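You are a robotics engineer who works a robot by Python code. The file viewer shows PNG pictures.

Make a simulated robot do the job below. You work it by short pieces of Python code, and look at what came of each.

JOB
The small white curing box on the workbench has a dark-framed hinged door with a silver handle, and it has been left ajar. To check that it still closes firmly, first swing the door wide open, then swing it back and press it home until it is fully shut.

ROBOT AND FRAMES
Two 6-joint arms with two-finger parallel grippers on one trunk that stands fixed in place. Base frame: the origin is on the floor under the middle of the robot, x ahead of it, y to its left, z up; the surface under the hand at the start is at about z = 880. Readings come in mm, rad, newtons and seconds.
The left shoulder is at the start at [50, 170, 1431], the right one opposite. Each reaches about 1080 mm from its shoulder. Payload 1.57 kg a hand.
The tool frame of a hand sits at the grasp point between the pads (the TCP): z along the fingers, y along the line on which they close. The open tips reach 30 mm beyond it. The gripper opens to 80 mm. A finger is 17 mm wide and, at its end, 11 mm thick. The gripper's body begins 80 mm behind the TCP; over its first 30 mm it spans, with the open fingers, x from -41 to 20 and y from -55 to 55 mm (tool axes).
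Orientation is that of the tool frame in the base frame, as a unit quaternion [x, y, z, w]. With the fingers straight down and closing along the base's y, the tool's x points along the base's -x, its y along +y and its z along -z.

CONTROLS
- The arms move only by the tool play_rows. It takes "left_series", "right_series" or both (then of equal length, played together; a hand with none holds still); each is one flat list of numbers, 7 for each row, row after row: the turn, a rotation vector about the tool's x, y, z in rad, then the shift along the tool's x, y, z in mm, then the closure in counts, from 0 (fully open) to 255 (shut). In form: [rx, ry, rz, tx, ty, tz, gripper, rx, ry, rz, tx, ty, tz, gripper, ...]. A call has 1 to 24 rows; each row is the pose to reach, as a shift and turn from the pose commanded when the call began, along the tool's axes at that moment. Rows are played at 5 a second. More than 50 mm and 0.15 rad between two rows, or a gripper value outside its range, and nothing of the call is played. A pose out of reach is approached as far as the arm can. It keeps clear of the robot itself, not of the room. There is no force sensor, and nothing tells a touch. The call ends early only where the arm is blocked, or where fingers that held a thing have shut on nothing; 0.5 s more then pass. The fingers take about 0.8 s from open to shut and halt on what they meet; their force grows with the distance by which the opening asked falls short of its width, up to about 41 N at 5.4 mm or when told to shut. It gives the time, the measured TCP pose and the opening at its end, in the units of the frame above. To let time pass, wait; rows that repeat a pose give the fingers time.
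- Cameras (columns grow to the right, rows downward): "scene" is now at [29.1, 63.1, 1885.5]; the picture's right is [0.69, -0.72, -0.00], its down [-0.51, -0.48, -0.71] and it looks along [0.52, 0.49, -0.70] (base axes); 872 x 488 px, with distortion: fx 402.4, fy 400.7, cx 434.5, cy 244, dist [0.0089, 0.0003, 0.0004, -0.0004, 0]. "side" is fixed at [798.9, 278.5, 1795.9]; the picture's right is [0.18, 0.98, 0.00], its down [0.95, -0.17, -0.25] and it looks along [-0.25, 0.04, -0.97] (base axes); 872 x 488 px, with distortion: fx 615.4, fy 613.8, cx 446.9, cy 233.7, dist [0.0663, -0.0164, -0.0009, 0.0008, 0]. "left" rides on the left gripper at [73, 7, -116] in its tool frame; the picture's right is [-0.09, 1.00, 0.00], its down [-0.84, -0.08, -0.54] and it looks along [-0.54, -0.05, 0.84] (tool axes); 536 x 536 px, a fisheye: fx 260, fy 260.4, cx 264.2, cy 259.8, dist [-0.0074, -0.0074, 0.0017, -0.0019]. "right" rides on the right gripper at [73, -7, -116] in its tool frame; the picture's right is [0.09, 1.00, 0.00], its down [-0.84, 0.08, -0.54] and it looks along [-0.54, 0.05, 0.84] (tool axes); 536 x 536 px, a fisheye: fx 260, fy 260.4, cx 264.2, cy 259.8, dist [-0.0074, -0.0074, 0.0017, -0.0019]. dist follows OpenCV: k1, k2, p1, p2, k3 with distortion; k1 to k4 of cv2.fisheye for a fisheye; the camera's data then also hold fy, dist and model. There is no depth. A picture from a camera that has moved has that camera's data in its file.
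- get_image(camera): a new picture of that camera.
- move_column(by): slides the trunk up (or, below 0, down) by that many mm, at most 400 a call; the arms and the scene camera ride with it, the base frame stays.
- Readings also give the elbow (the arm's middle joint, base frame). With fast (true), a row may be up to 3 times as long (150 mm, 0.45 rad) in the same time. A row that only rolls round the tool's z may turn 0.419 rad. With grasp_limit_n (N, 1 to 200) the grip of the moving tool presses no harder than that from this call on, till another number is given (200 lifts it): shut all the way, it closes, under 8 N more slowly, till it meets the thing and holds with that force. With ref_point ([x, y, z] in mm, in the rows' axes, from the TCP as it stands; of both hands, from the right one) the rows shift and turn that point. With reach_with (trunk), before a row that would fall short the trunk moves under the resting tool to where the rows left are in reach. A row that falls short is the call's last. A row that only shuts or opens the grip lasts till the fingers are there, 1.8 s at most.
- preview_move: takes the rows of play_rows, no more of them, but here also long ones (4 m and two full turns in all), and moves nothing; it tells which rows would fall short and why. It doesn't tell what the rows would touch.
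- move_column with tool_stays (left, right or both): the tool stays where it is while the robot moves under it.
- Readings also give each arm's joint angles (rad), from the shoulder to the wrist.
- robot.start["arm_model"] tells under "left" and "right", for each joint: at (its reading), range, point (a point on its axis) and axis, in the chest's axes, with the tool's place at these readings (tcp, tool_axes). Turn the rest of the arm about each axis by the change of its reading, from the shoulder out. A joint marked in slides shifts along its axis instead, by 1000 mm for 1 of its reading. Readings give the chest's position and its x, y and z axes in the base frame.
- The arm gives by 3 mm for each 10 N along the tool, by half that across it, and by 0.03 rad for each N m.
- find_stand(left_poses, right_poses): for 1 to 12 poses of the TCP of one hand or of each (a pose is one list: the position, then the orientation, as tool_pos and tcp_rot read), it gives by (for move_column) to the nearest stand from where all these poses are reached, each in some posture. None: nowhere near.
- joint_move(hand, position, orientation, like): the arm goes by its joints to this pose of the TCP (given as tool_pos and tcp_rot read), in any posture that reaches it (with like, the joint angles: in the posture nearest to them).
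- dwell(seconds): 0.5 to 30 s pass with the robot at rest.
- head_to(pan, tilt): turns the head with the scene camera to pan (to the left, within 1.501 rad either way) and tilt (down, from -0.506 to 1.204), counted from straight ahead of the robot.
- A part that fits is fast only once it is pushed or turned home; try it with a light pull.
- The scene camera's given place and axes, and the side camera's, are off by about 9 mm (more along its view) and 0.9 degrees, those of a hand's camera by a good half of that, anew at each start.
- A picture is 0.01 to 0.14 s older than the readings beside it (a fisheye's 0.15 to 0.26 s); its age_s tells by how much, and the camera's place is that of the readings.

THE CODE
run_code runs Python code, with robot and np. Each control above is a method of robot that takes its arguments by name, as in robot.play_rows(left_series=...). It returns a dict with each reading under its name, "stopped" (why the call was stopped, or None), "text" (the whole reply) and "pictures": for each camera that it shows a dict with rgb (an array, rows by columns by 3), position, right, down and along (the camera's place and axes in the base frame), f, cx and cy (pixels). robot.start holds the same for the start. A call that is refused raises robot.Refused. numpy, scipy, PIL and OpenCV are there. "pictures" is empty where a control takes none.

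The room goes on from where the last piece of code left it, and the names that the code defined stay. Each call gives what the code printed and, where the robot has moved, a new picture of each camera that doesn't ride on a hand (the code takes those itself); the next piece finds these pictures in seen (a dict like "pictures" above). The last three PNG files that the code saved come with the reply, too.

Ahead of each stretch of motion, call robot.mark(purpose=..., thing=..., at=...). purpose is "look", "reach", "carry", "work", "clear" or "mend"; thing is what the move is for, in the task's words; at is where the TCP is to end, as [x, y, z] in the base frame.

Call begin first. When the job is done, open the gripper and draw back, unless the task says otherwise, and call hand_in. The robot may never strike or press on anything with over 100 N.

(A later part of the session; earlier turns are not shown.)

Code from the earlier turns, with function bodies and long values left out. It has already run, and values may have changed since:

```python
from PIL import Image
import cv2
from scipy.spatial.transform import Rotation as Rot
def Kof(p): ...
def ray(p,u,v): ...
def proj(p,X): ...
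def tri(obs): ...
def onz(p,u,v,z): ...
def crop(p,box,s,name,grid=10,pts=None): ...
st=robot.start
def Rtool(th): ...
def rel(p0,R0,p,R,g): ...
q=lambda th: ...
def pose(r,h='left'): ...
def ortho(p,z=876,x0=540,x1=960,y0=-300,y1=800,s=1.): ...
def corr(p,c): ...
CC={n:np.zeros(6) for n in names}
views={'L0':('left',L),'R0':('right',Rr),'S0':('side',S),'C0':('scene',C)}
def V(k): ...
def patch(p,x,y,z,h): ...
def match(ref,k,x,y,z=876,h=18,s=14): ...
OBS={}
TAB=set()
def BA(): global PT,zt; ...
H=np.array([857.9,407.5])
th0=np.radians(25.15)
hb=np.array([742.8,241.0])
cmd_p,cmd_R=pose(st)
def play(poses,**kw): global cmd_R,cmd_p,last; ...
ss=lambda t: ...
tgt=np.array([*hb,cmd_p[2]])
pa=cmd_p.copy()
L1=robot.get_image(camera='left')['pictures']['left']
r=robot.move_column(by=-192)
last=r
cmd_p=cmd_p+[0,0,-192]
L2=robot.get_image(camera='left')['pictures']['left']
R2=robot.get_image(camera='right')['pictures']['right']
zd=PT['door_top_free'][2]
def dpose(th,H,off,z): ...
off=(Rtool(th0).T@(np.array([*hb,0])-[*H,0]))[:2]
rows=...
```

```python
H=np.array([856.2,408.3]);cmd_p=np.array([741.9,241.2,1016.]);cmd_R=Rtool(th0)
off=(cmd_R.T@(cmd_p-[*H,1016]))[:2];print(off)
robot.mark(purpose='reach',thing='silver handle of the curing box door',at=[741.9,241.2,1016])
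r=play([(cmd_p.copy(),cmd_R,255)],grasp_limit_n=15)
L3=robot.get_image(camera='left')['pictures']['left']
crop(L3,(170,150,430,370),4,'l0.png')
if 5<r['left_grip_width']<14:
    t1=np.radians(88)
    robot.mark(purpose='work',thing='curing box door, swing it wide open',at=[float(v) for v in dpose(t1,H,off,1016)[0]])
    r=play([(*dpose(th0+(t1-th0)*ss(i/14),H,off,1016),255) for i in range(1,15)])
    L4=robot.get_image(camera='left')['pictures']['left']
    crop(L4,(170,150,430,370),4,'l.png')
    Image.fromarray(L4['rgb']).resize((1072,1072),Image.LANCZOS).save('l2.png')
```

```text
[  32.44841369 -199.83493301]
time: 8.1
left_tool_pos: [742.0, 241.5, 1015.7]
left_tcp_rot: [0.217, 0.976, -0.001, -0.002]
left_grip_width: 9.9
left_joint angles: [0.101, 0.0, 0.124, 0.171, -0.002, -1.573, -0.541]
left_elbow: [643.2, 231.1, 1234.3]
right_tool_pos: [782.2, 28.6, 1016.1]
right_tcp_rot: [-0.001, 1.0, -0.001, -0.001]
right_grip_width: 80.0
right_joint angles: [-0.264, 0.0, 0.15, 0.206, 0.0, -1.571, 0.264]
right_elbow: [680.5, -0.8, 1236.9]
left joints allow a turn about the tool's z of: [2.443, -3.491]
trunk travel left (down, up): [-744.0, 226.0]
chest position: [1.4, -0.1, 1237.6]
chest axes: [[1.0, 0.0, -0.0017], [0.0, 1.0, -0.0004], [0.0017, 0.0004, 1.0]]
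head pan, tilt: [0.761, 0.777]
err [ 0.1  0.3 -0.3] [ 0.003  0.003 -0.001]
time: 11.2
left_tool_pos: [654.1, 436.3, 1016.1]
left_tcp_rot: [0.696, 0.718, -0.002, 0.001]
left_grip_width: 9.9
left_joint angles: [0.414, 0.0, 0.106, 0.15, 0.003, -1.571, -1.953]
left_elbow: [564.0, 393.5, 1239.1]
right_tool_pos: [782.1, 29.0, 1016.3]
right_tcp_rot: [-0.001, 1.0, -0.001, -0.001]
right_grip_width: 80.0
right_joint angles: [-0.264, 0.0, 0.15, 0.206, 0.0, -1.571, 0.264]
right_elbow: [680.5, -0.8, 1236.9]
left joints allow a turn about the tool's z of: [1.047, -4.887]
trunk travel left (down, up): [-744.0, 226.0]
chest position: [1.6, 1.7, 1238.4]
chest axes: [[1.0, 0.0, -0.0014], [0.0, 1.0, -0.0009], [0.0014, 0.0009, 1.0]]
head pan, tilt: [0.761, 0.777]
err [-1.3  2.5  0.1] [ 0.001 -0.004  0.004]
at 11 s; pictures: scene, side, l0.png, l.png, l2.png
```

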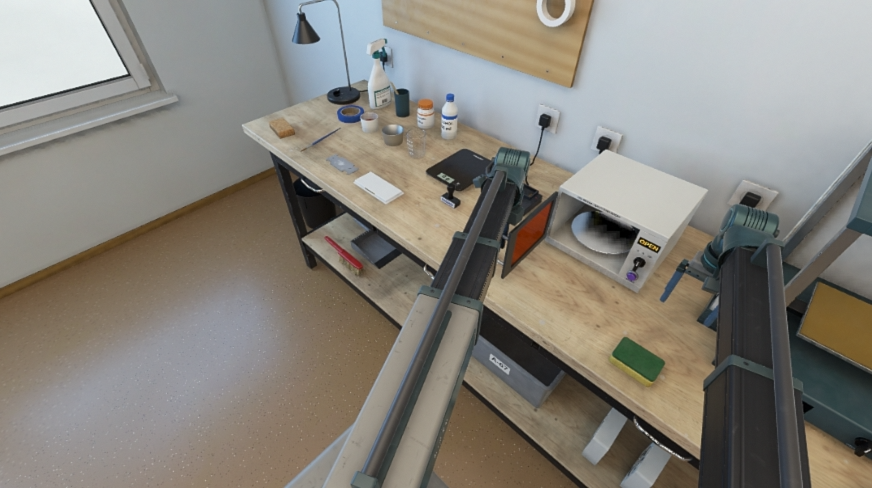

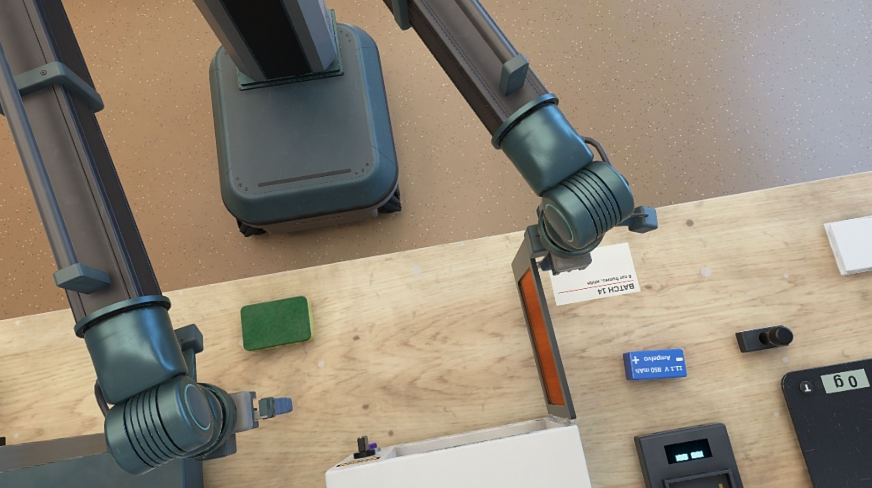

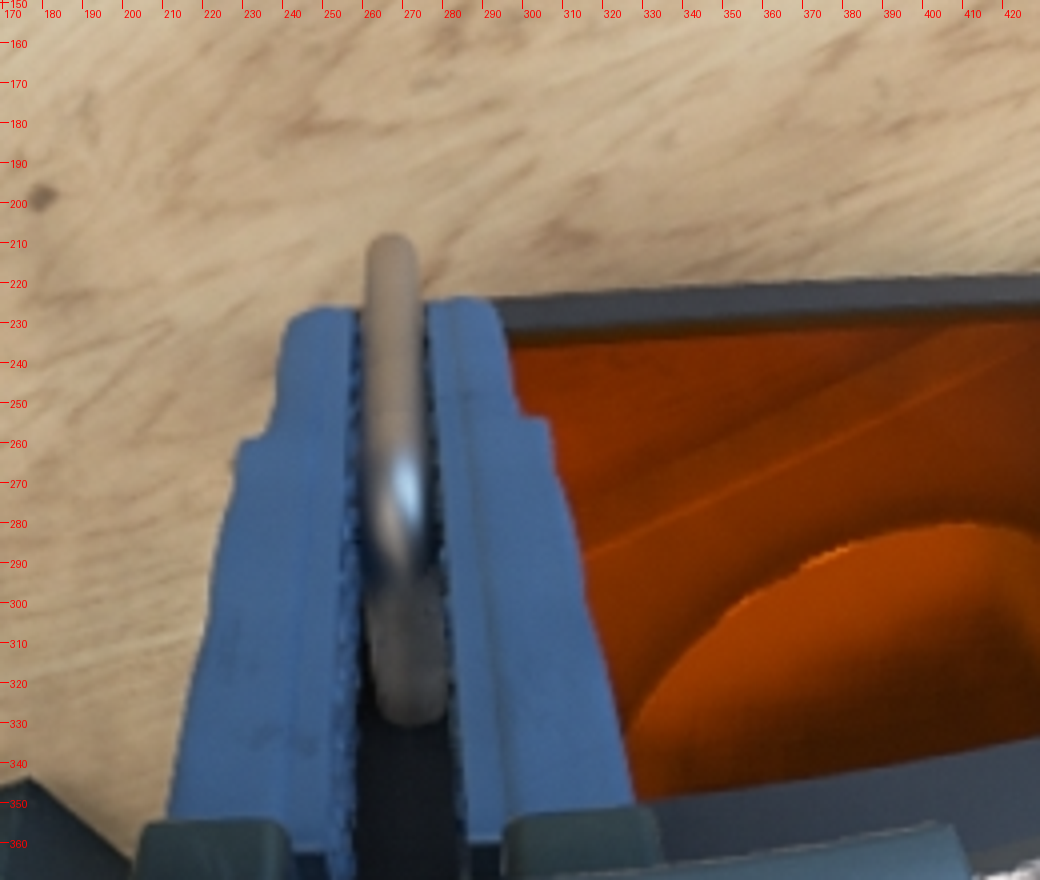

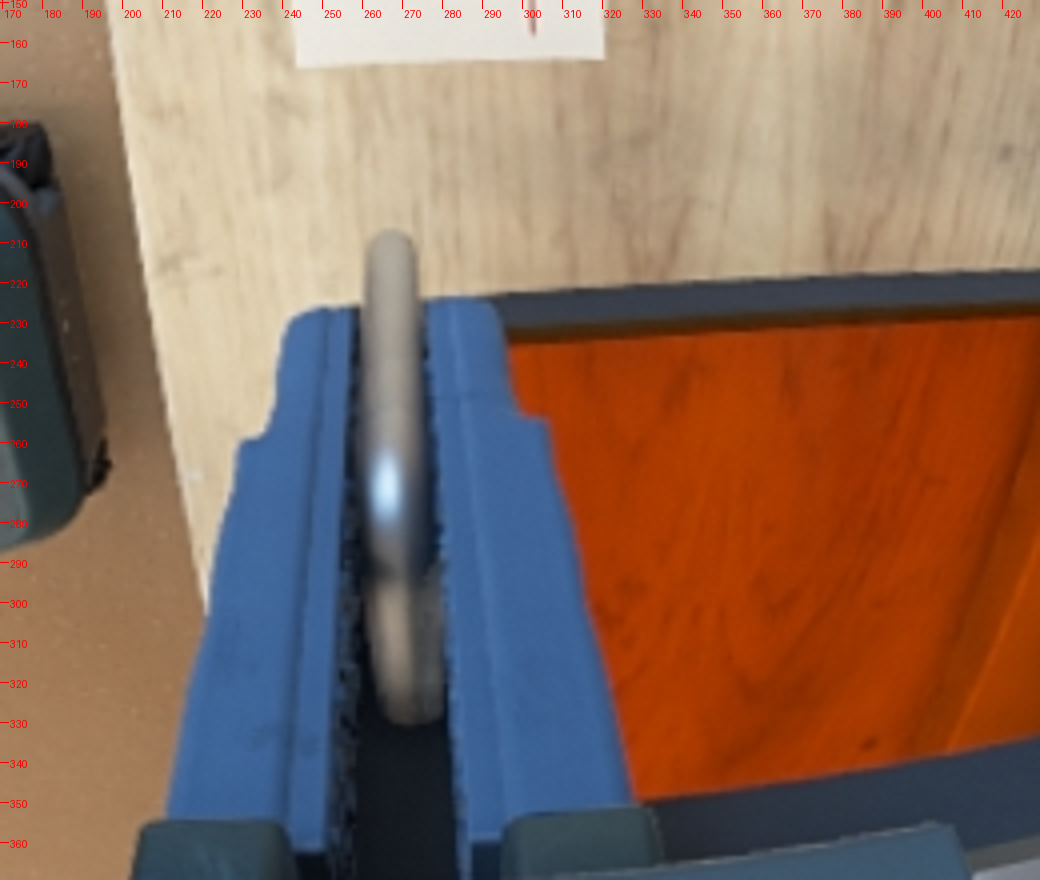

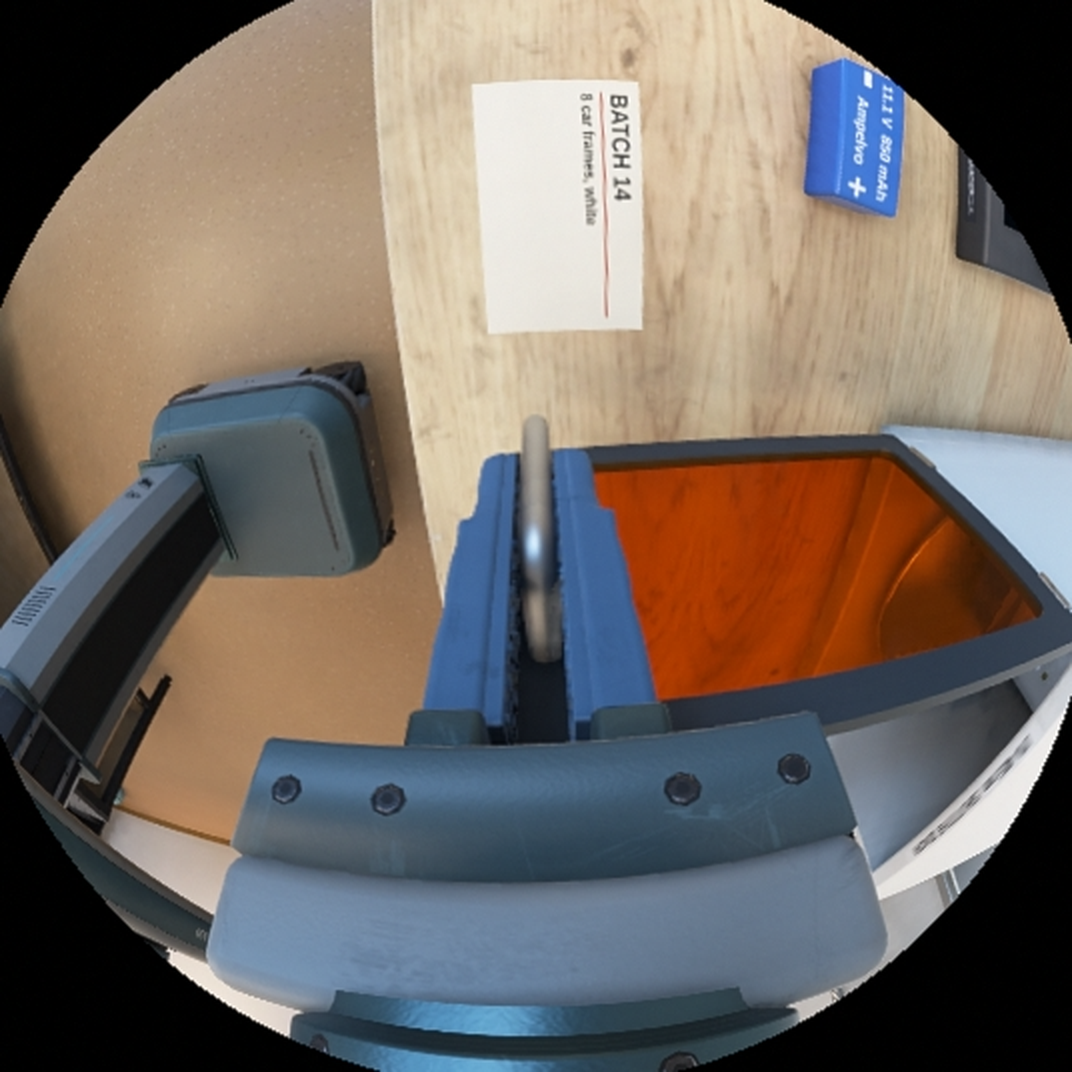

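```python
t2=np.radians(98)
H2=H+[-1.0,0.7];off2=(Rtool(th0).T@(np.array([741.9,241.2,1016])-[*H2,1016]))[:2]
robot.mark(purpose='work',thing='curing box door, swing it wide open',at=[float(v) for v in dpose(t2,H2,off2,1016)[0]])
r=play([(*dpose(t1+(t2-t1)*ss(i/4),H2,off2,1016),255) for i in range(1,5)])
L5=robot.get_image(camera='left')['pictures']['left']
crop(L5,(170,150,430,370),4,'l.png')
S5=robot.get_image(camera='side')['pictures']['side']
crop(corr(S5,CC['side']),(300,190,680,488),3,'s.png',grid=20,pts=[PT['box_TL'],PT['box_TR']]+[[H[0]-d*np.sin(t2),H[1]-d*np.cos(t2),1069.5] for d in (0,60,120,180)])
```

```text
time: 12.2
left_tool_pos: [660.6, 469.4, 1016.5]
left_tcp_rot: [0.755, 0.656, -0.001, 0.002]
left_grip_width: 9.9
left_joint angles: [0.456, 0.0, 0.117, 0.161, 0.003, -1.573, -2.166]
left_elbow: [568.7, 425.1, 1237.8]
right_tool_pos: [782.1, 28.9, 1016.3]
right_tcp_rot: [-0.001, 1.0, -0.001, -0.001]
right_grip_width: 80.0
right_joint angles: [-0.264, 0.0, 0.15, 0.206, 0.0, -1.571, 0.264]
right_elbow: [680.5, -0.8, 1236.9]
left joints allow a turn about the tool's z of: [0.698, -5.061]
trunk travel left (down, up): [-744.0, 226.0]
chest position: [1.6, 1.6, 1238.5]
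chest axes: [[1.0, -0.0001, -0.0014], [0.0001, 1.0, -0.0008], [0.0014, 0.0008, 1.0]]
head pan, tilt: [0.761, 0.777]
err [-0.9  1.6  0.5] [-0.002 -0.004  0.   ]
at 12 s; pictures: scene, side, l.png, s.png
```

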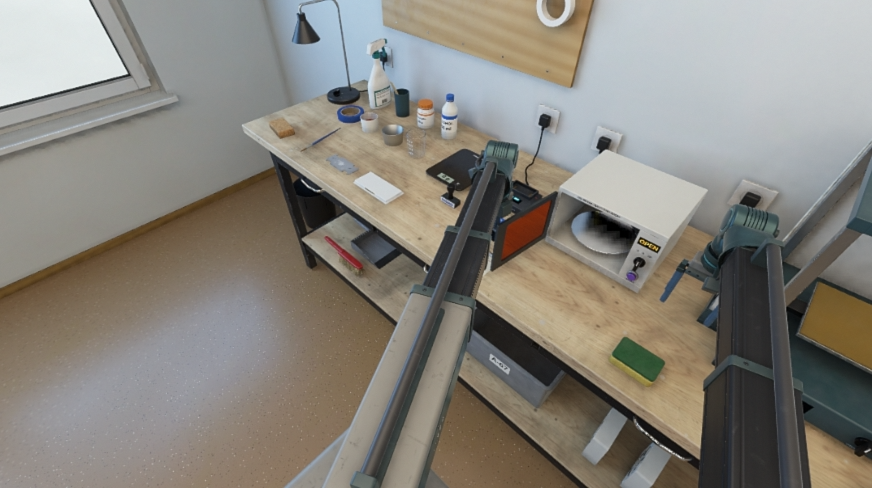

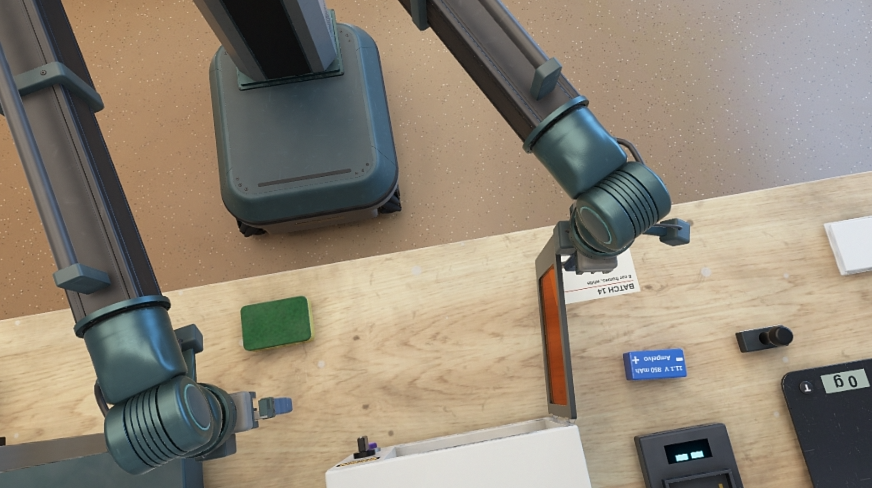

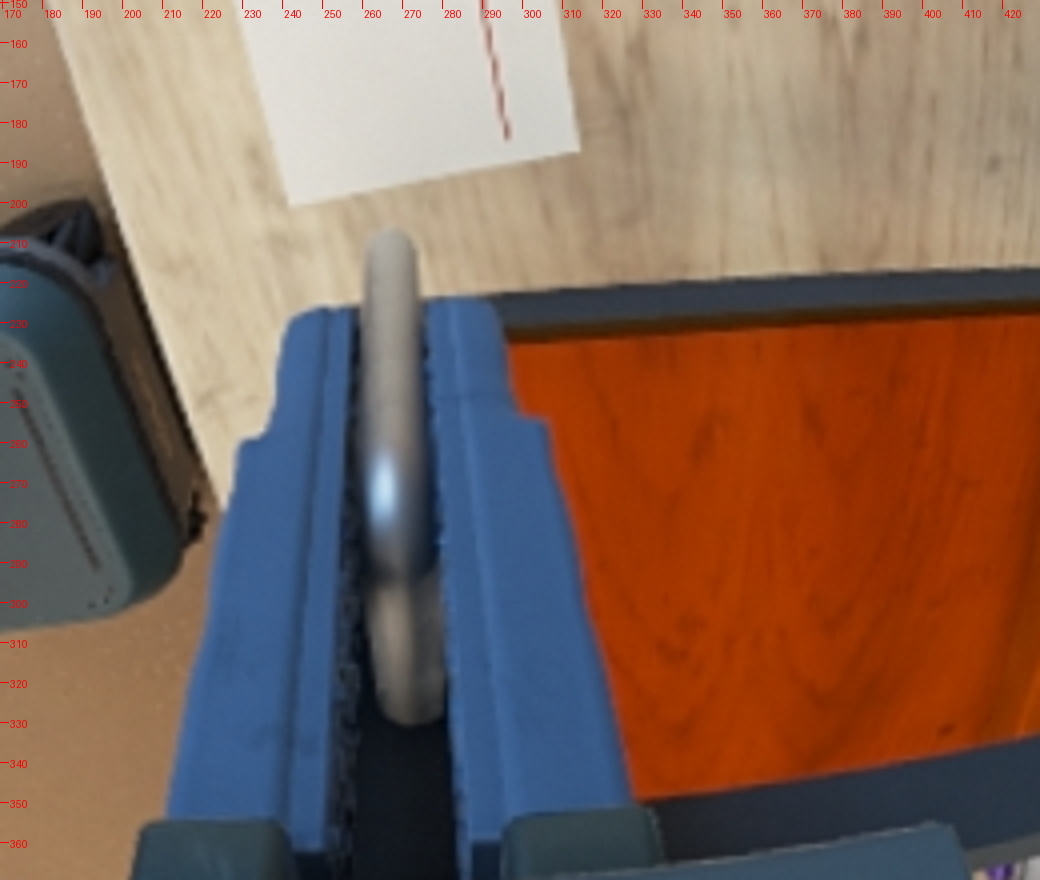

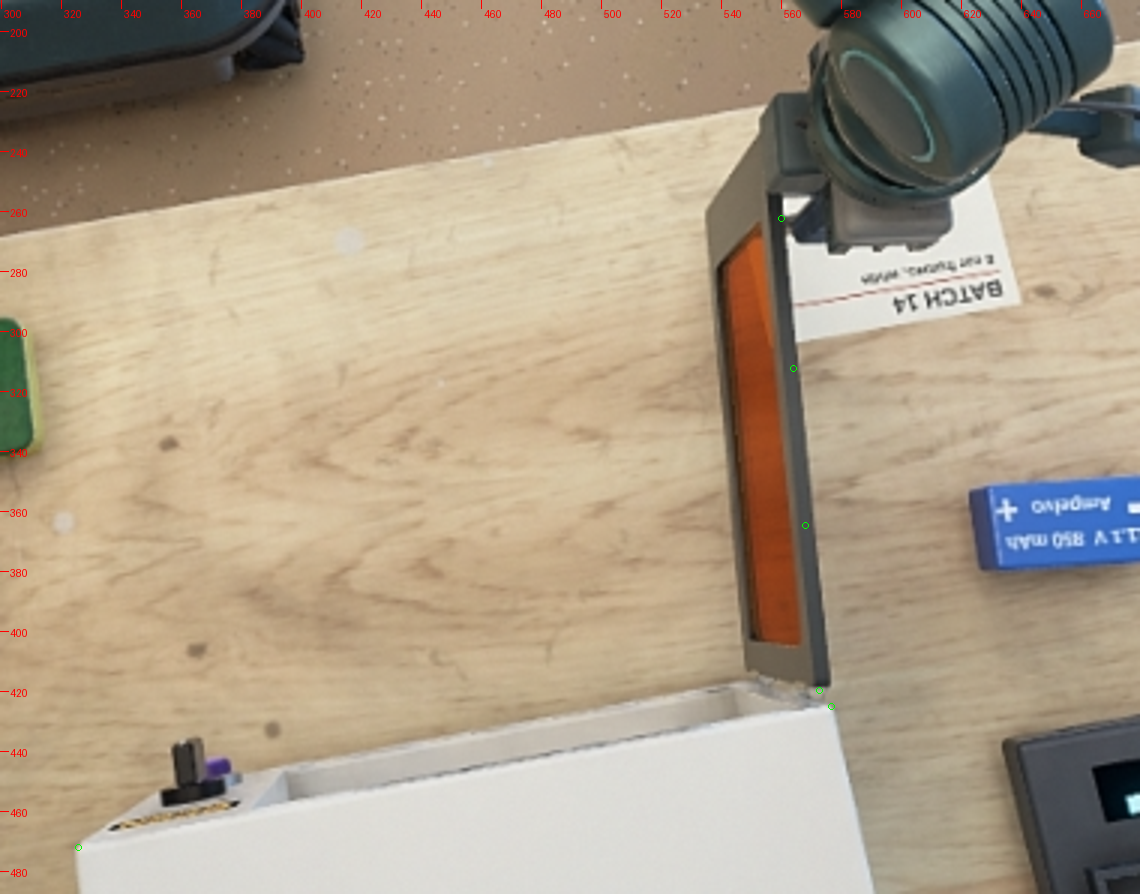

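```python
t3=np.radians(-0.8)
def back(t):
    w=float(np.clip((t-th0)/(t2-th0),0,1))
    return (dpose(t,H2,off2,1016)[0] if t>th0 else dpose(t,H,off,1016)[0]),Rtool(t)
robot.mark(purpose='work',thing='curing box door, swing it back and press it home',at=[float(v) for v in back(t3)[0]])
degs=[97,94,89.5,83.5,76.5,69,61.5,54,46.5,39,32,25.5,19.5,14.5,10,6.5,4,2.2,0.9,0,-0.8]
r=play([(*back(np.radians(d)),255) for d in degs])
L6=robot.get_image(camera='left')['pictures']['left']
Image.fromarray(L6['rgb']).resize((1072,1072),Image.LANCZOS).save('l2.png')
S6=robot.get_image(camera='side')['pictures']['side']
crop(corr(S6,CC['side']),(310,380,600,488),5,'s.png',grid=20)
R6=robot.get_image(camera='right')['pictures']['right']
crop(R6,(340,220,536,440),5,'r.png',grid=20)
```

```text
time: 16.8
left_tool_pos: [824.3, 209.5, 1016.6]
left_tcp_rot: [-0.008, 1.0, 0.0, -0.001]
left_grip_width: 10.0
left_joint angles: [0.049, 0.0, 0.168, 0.206, 0.0, -1.573, -0.037]
left_elbow: [727.0, 203.3, 1236.9]
right_tool_pos: [781.7, 28.7, 1016.3]
right_tcp_rot: [-0.001, 1.0, -0.001, -0.001]
right_grip_width: 80.0
right_joint angles: [-0.264, 0.0, 0.15, 0.206, 0.0, -1.571, 0.264]
right_elbow: [680.5, -0.8, 1236.9]
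left joints allow a turn about the tool's z of: [2.967, -2.967]
trunk travel left (down, up): [-744.0, 226.0]
chest position: [1.8, 1.0, 1237.7]
chest axes: [[1.0, 0.0002, -0.0013], [-0.0002, 1.0, -0.0004], [0.0013, 0.0004, 1.0]]
head pan, tilt: [0.761, 0.777]
err [-2.2  1.5  0.6] [-0.     0.002 -0.002]
at 17 s; pictures: scene, side, l2.png, s.png, r.png
```

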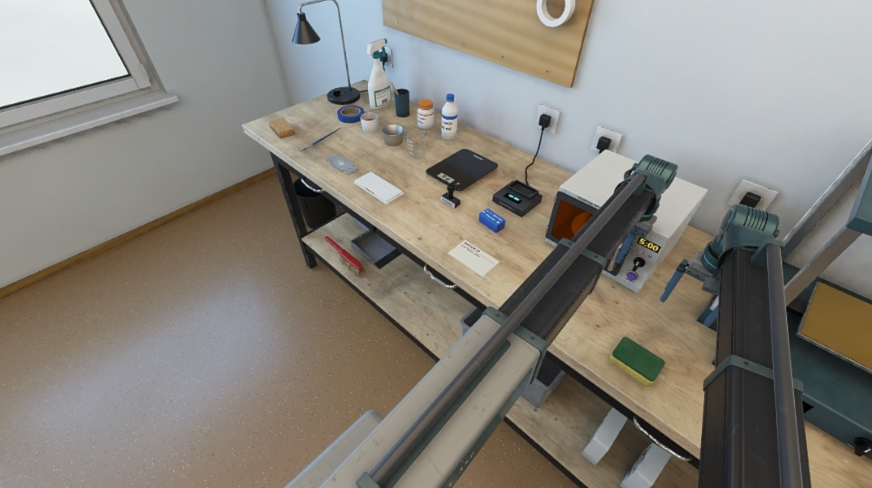

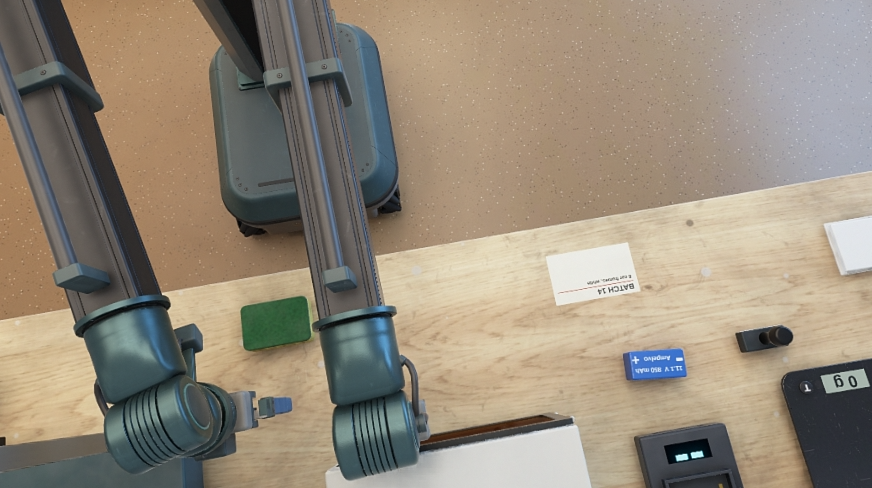

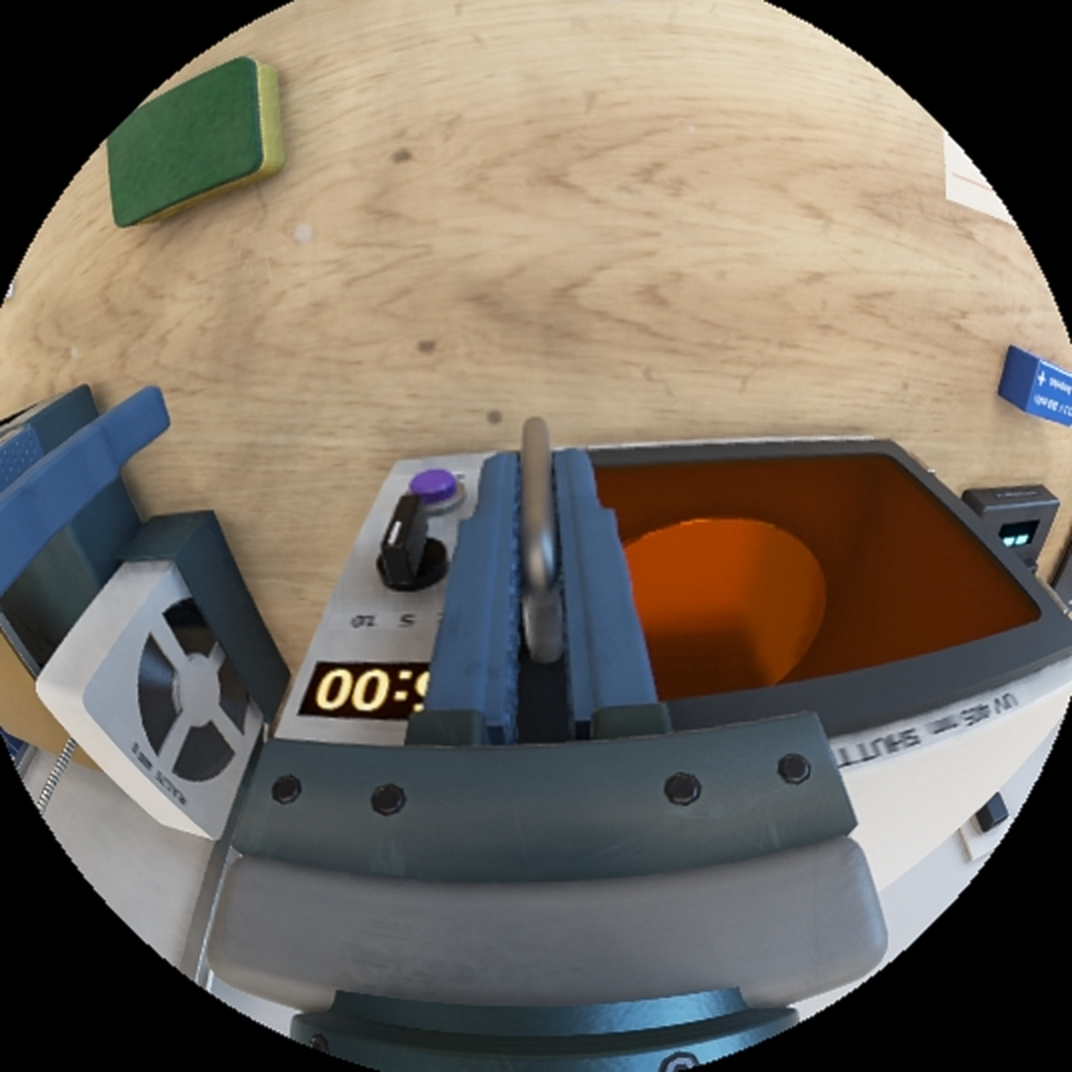

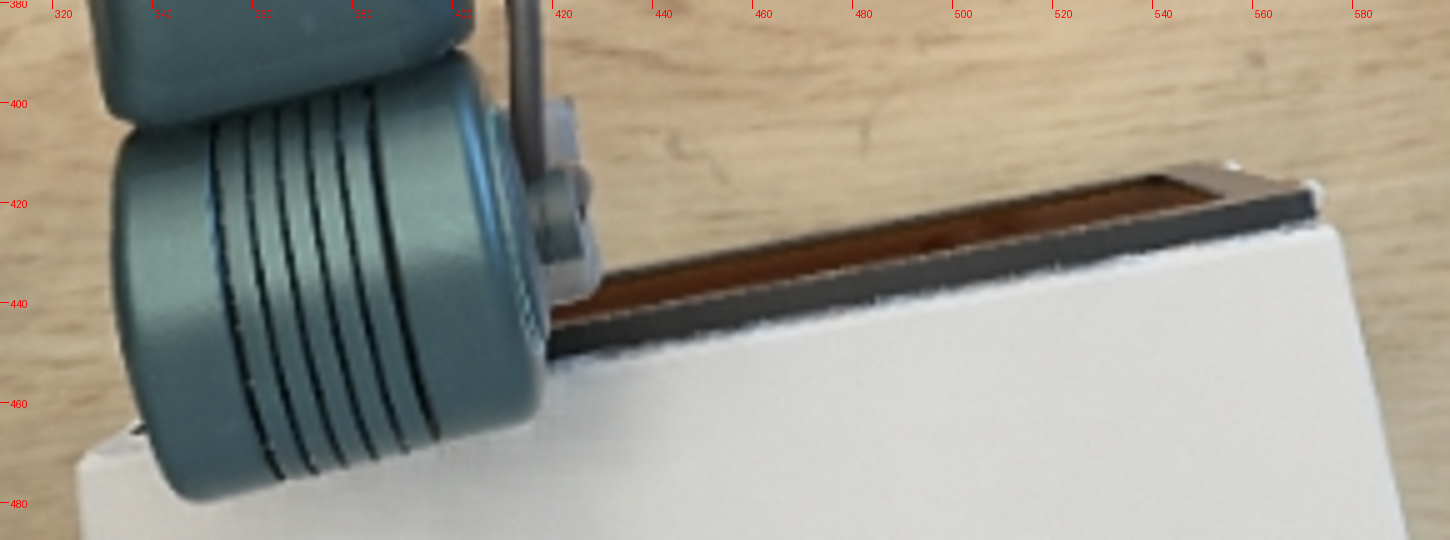

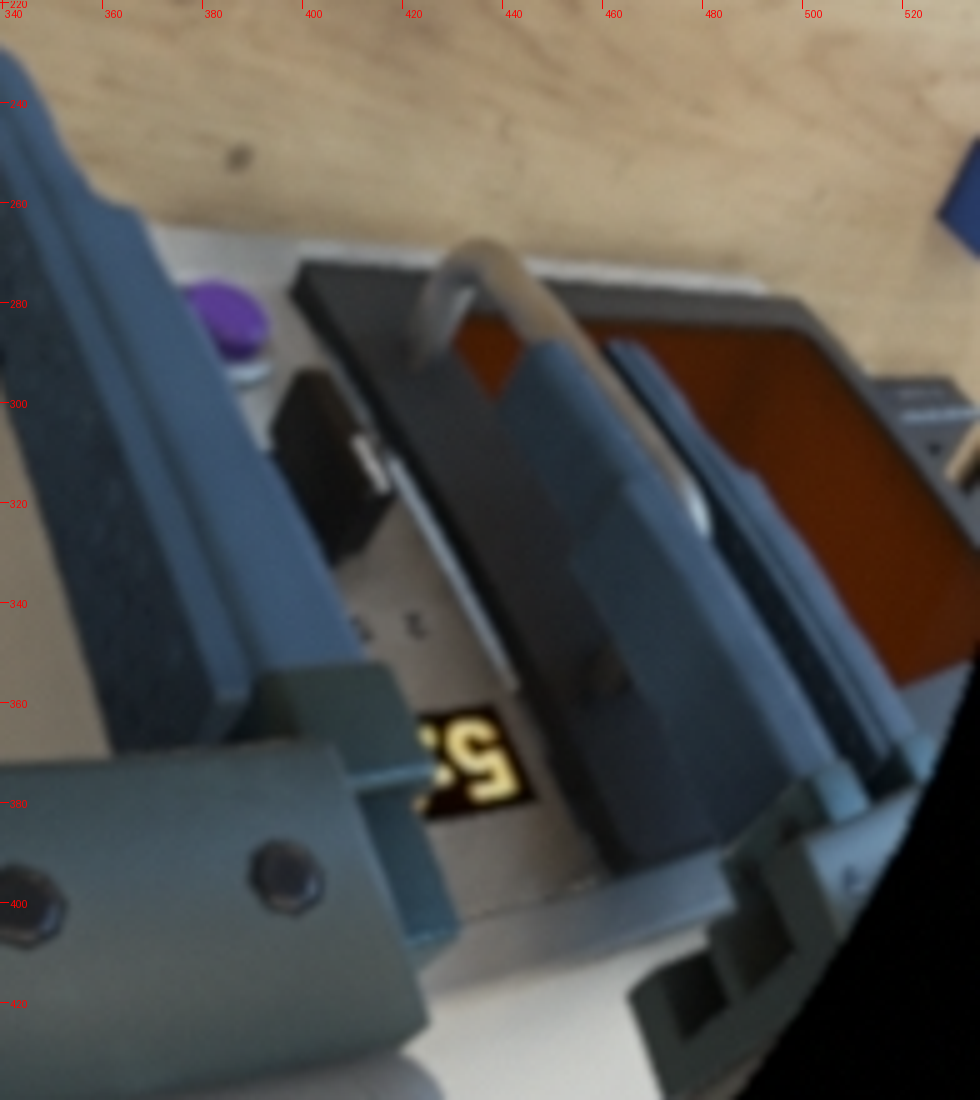

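```python
ims=[robot.get_image(camera='side')['pictures']['side'] for _ in range(4)]
p=corr(ims[0],CC['side']);p['rgb']=np.mean([i['rgb'] for i in ims],0).astype(np.uint8)
o=ortho(p,1069.5,835,875,220,420,.2)
Image.fromarray(o).resize((1400,560),Image.BICUBIC).save('o.png')
g=o.astype(float).mean(2)
for y in (240,260,290,320,350,370,395):
    c=g[:,int((y-225)*5):int((y-215)*5)].mean(1)
    print(y,c[65:150:4].round().astype(int))
```

```text
240 [102 109  87  43  34  36  52  75  63  35  30  32  32  31  27  28  66 112
 131 147 158 162]
260 [ 44  47  43  40  38  36  52  85  76  54  49  50  50  49  46  45  62 102
 148 182 201 203]
290 [ 46  47  43  39  38  37  58  90  80  63  60  60  60  58  55  59  87 126
 169 205 221 220]
320 [ 48  47  42  35  32  32  64  96  84  66  63  64  63  62  59  67  95 139
 186 217 224 220]
350 [ 58  58  54  50  50  55  79  93  76  61  61  60  59  58  56  66  96 139
 188 217 224 218]
370 [ 53  54  52  49  46  58  93 103  78  63  63  64  63  62  54  55 116 199
 221 225 225 221]
395 [148 140 132 129 126 130 135 114  71  57  61  61  60  57  53  69 133 195
 219 225 224 219]
at 17 s; pictures: o.png
```

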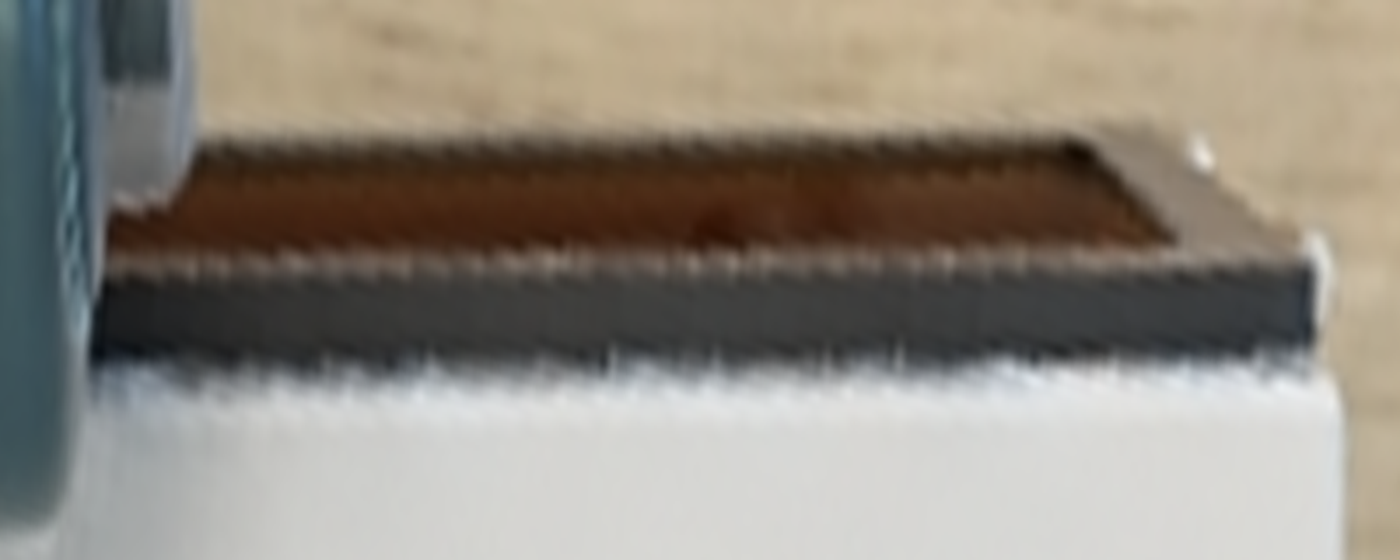

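```python
robot.mark(purpose='clear',thing='silver handle of the curing box door',at=[float(cmd_p[0]),float(cmd_p[1]),1186.])
r=play([(cmd_p.copy(),cmd_R,160)])
R7=robot.get_image(camera='right')['pictures']['right']
crop(R7,(340,220,536,440),5,'r.png',grid=20)
ga=cv2.cvtColor(R6['rgb'],cv2.COLOR_RGB2GRAY);gb=cv2.cvtColor(R7['rgb'],cv2.COLOR_RGB2GRAY)
m=cv2.matchTemplate(gb[254:294,384:452],ga[262:286,392:444],cv2.TM_CCOEFF_NORMED);ij=np.array(np.unravel_index(m.argmax(),m.shape))-8
print('door shift px',ij,m.max())
if r['left_grip_width']>25 and np.abs(ij).max()==0:
    r=robot.move_column(by=170);print(r['text']);last=r;cmd_p=cmd_p+[0,0,170]
L8=robot.get_image(camera='left')['pictures']['left']
Image.fromarray(L8['rgb']).resize((1072,1072),Image.LANCZOS).save('l2.png')
```

```text
time: 17.9
left_tool_pos: [827.1, 209.0, 1016.8]
left_tcp_rot: [-0.008, 1.0, 0.0, -0.002]
left_grip_width: 30.2
left_joint angles: [0.049, 0.0, 0.169, 0.208, 0.0, -1.573, -0.035]
left_elbow: [727.4, 204.4, 1239.7]
right_tool_pos: [782.2, 28.6, 1016.0]
right_tcp_rot: [-0.001, 1.0, -0.001, -0.001]
right_grip_width: 80.0
right_joint angles: [-0.265, 0.0, 0.15, 0.206, 0.0, -1.571, 0.264]
right_elbow: [680.5, -0.8, 1236.9]
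left joints allow a turn about the tool's z of: [2.967, -2.967]
trunk travel left (down, up): [-744.0, 226.0]
chest position: [2.3, 0.4, 1236.9]
chest axes: [[1.0, -0.0001, -0.0018], [0.0001, 1.0, -0.0004], [0.0018, 0.0004, 1.0]]
head pan, tilt: [0.761, 0.777]
err [0.6 1.  0.8] [-0.     0.004 -0.002]
door shift px [0 0] 0.994199
time: 20.4
left_tool_pos: [826.0, 208.7, 1185.7]
left_tcp_rot: [-0.008, 1.0, 0.0, -0.002]
left_grip_width: 30.2
left_joint angles: [0.049, 0.0, 0.168, 0.208, 0.0, -1.573, -0.035]
left_elbow: [726.0, 203.6, 1409.2]
right_tool_pos: [783.4, 27.6, 1185.3]
right_tcp_rot: [-0.001, 1.0, -0.001, -0.001]
right_grip_width: 80.0
right_joint angles: [-0.265, 0.0, 0.15, 0.206, 0.0, -1.571, 0.264]
right_elbow: [685.6, 1.5, 1407.7]
trunk travel left (down, up): [-914.0, 56.0]
chest position: [2.5, 0.8, 1407.2]
chest axes: [[1.0, 0.0, -0.0019], [0.0, 1.0, -0.0004], [0.0019, 0.0004, 1.0]]
head pan, tilt: [0.761, 0.777]
at 20 s; pictures: scene, side, r.png, l2.png
```

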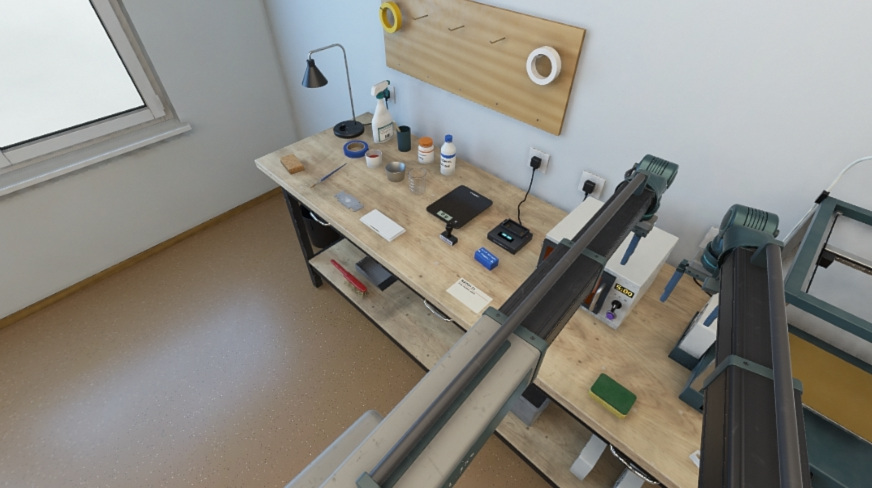

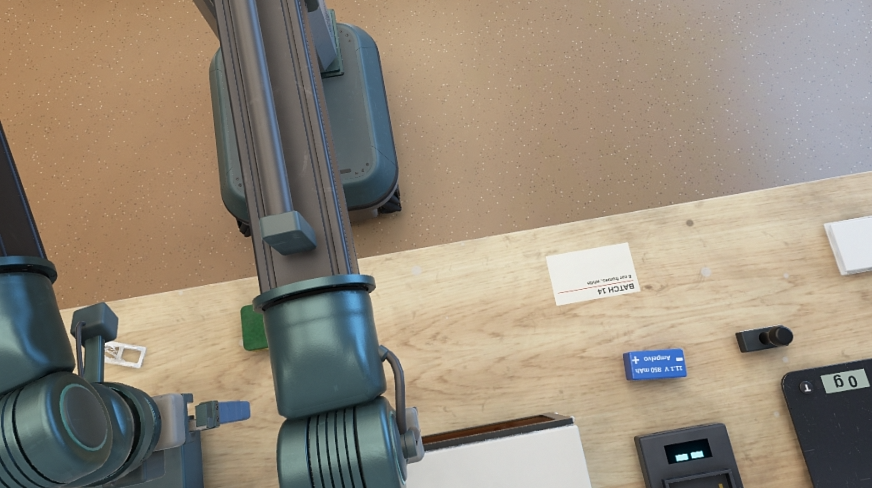

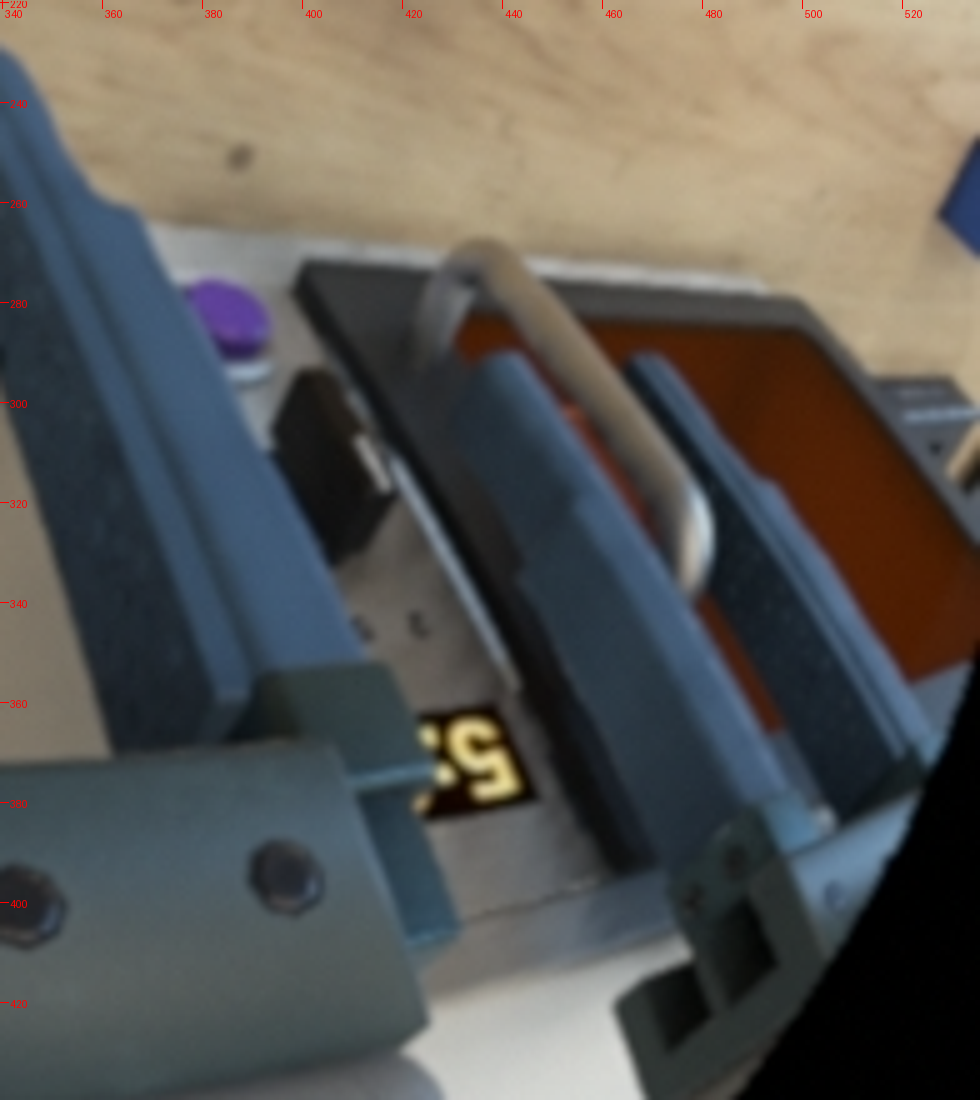

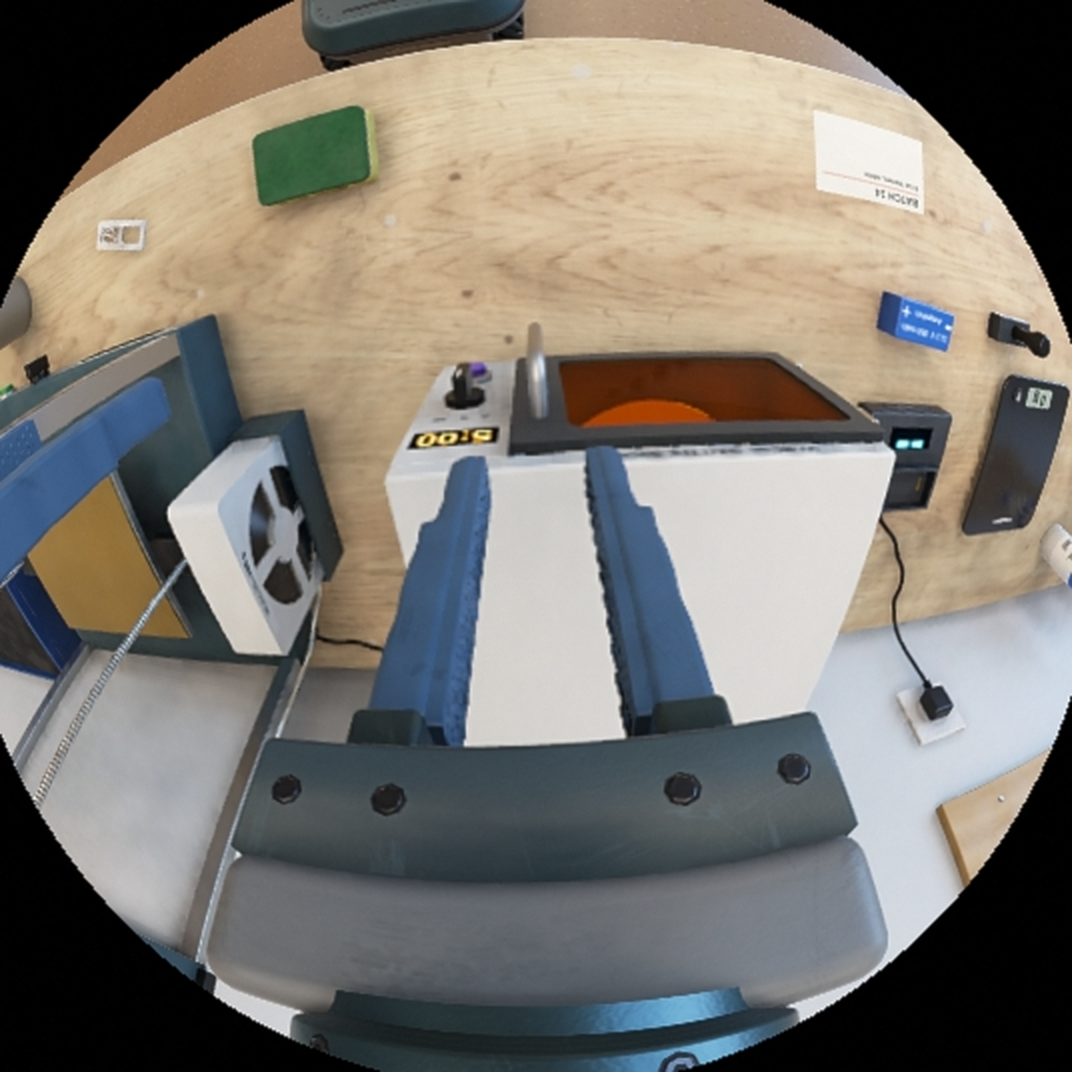

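```python
pa=cmd_p.copy();tgt=pa+[-90,0,0]
robot.mark(purpose='clear',thing='curing box',at=[float(v) for v in tgt])
r=play([(pa+(tgt-pa)*ss(i/5),cmd_R,0) for i in range(1,6)])
S9=robot.get_image(camera='side')['pictures']['side']
crop(corr(S9,CC['side']),(310,380,600,488),5,'s.png',grid=20,pts=[PT['box_TL'],PT['box_TR']])
L9=robot.get_image(camera='left')['pictures']['left']
crop(L9,(170,170,460,340),4,'l.png',grid=0)
```

```text
time: 22.0
left_tool_pos: [737.3, 208.8, 1186.5]
left_tcp_rot: [-0.008, 1.0, -0.002, 0.001]
left_grip_width: 79.4
left_joint angles: [0.058, 0.0, 0.124, 0.161, 0.003, -1.566, -0.044]
left_elbow: [631.1, 203.5, 1407.1]
right_tool_pos: [783.3, 27.5, 1185.6]
right_tcp_rot: [-0.001, 1.0, -0.001, -0.001]
right_grip_width: 80.0
right_joint angles: [-0.264, 0.0, 0.15, 0.206, 0.0, -1.571, 0.264]
right_elbow: [685.6, 1.5, 1407.7]
left joints allow a turn about the tool's z of: [2.967, -2.967]
trunk travel left (down, up): [-914.0, 56.0]
chest position: [2.2, 0.8, 1407.3]
chest axes: [[1.0, 0.0, -0.0017], [0.0, 1.0, -0.0004], [0.0017, 0.0004, 1.0]]
head pan, tilt: [0.761, 0.777]
err [0.8 0.8 0.5] [ 0.004 -0.002 -0.002]
at 22 s; pictures: scene, side, s.png, l.png
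```

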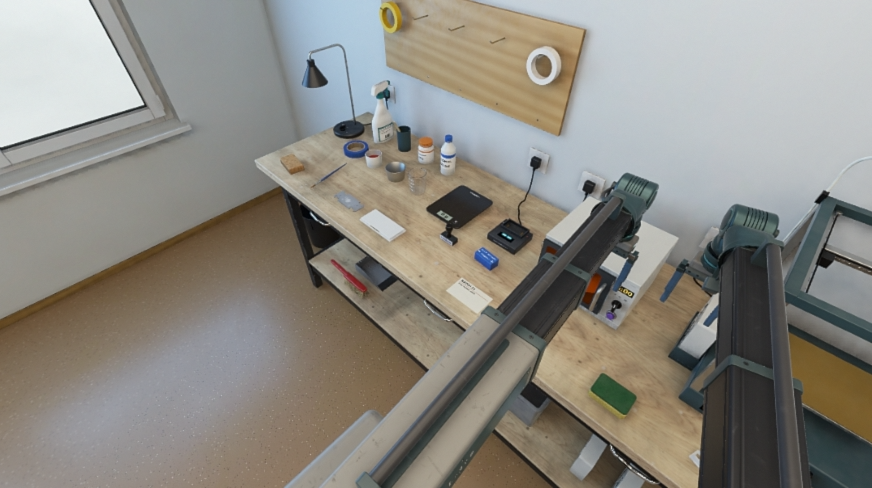

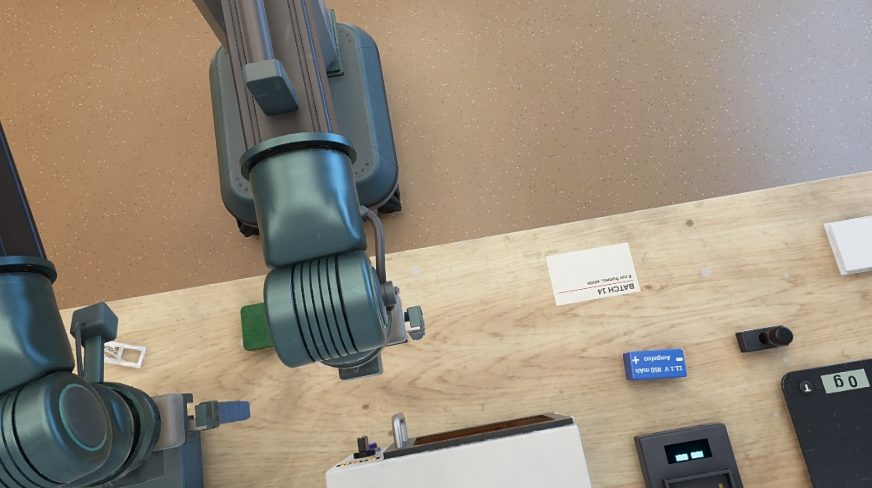

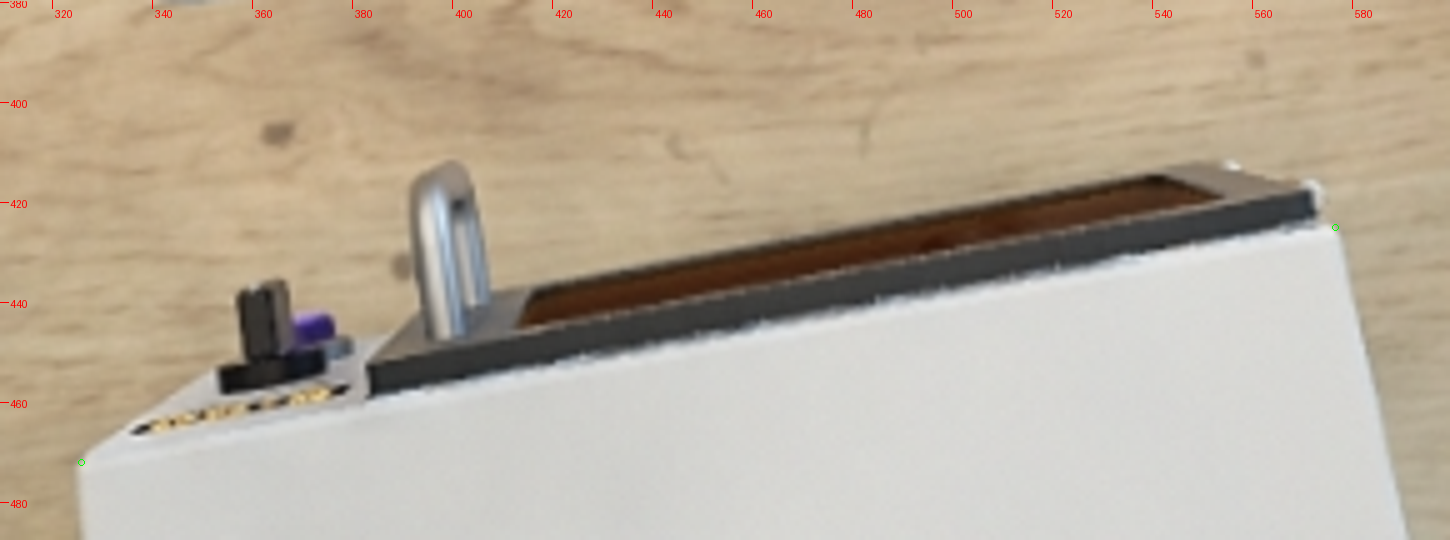

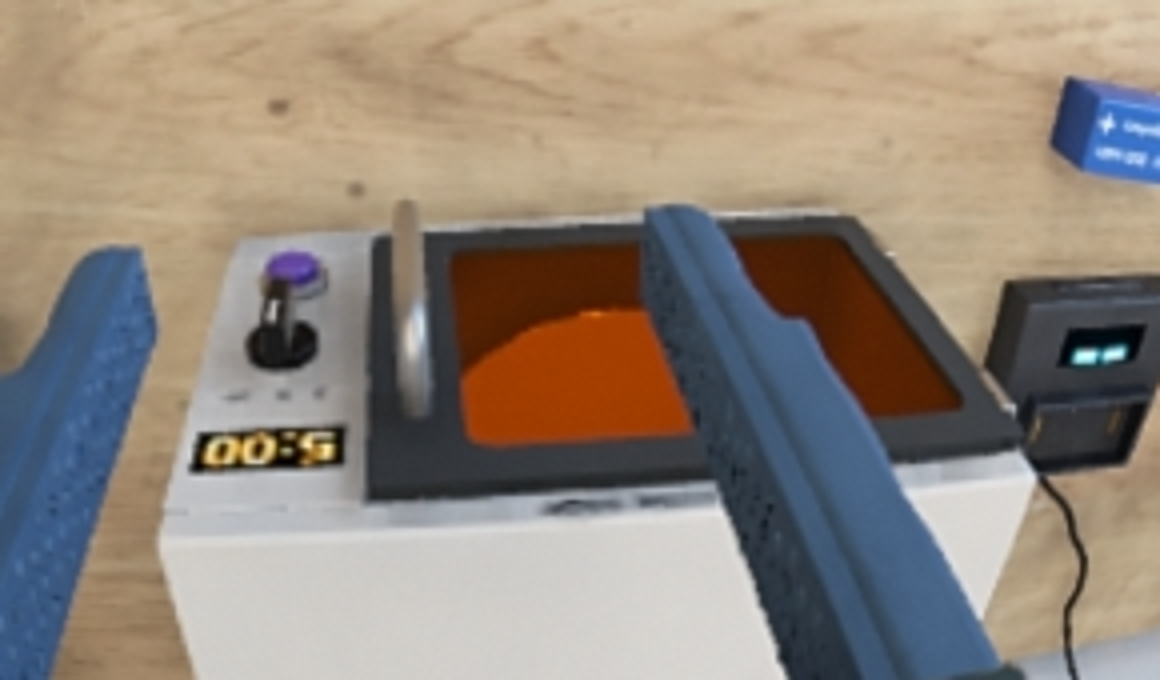

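Request:
hand_in()

```text
Handed in.
```

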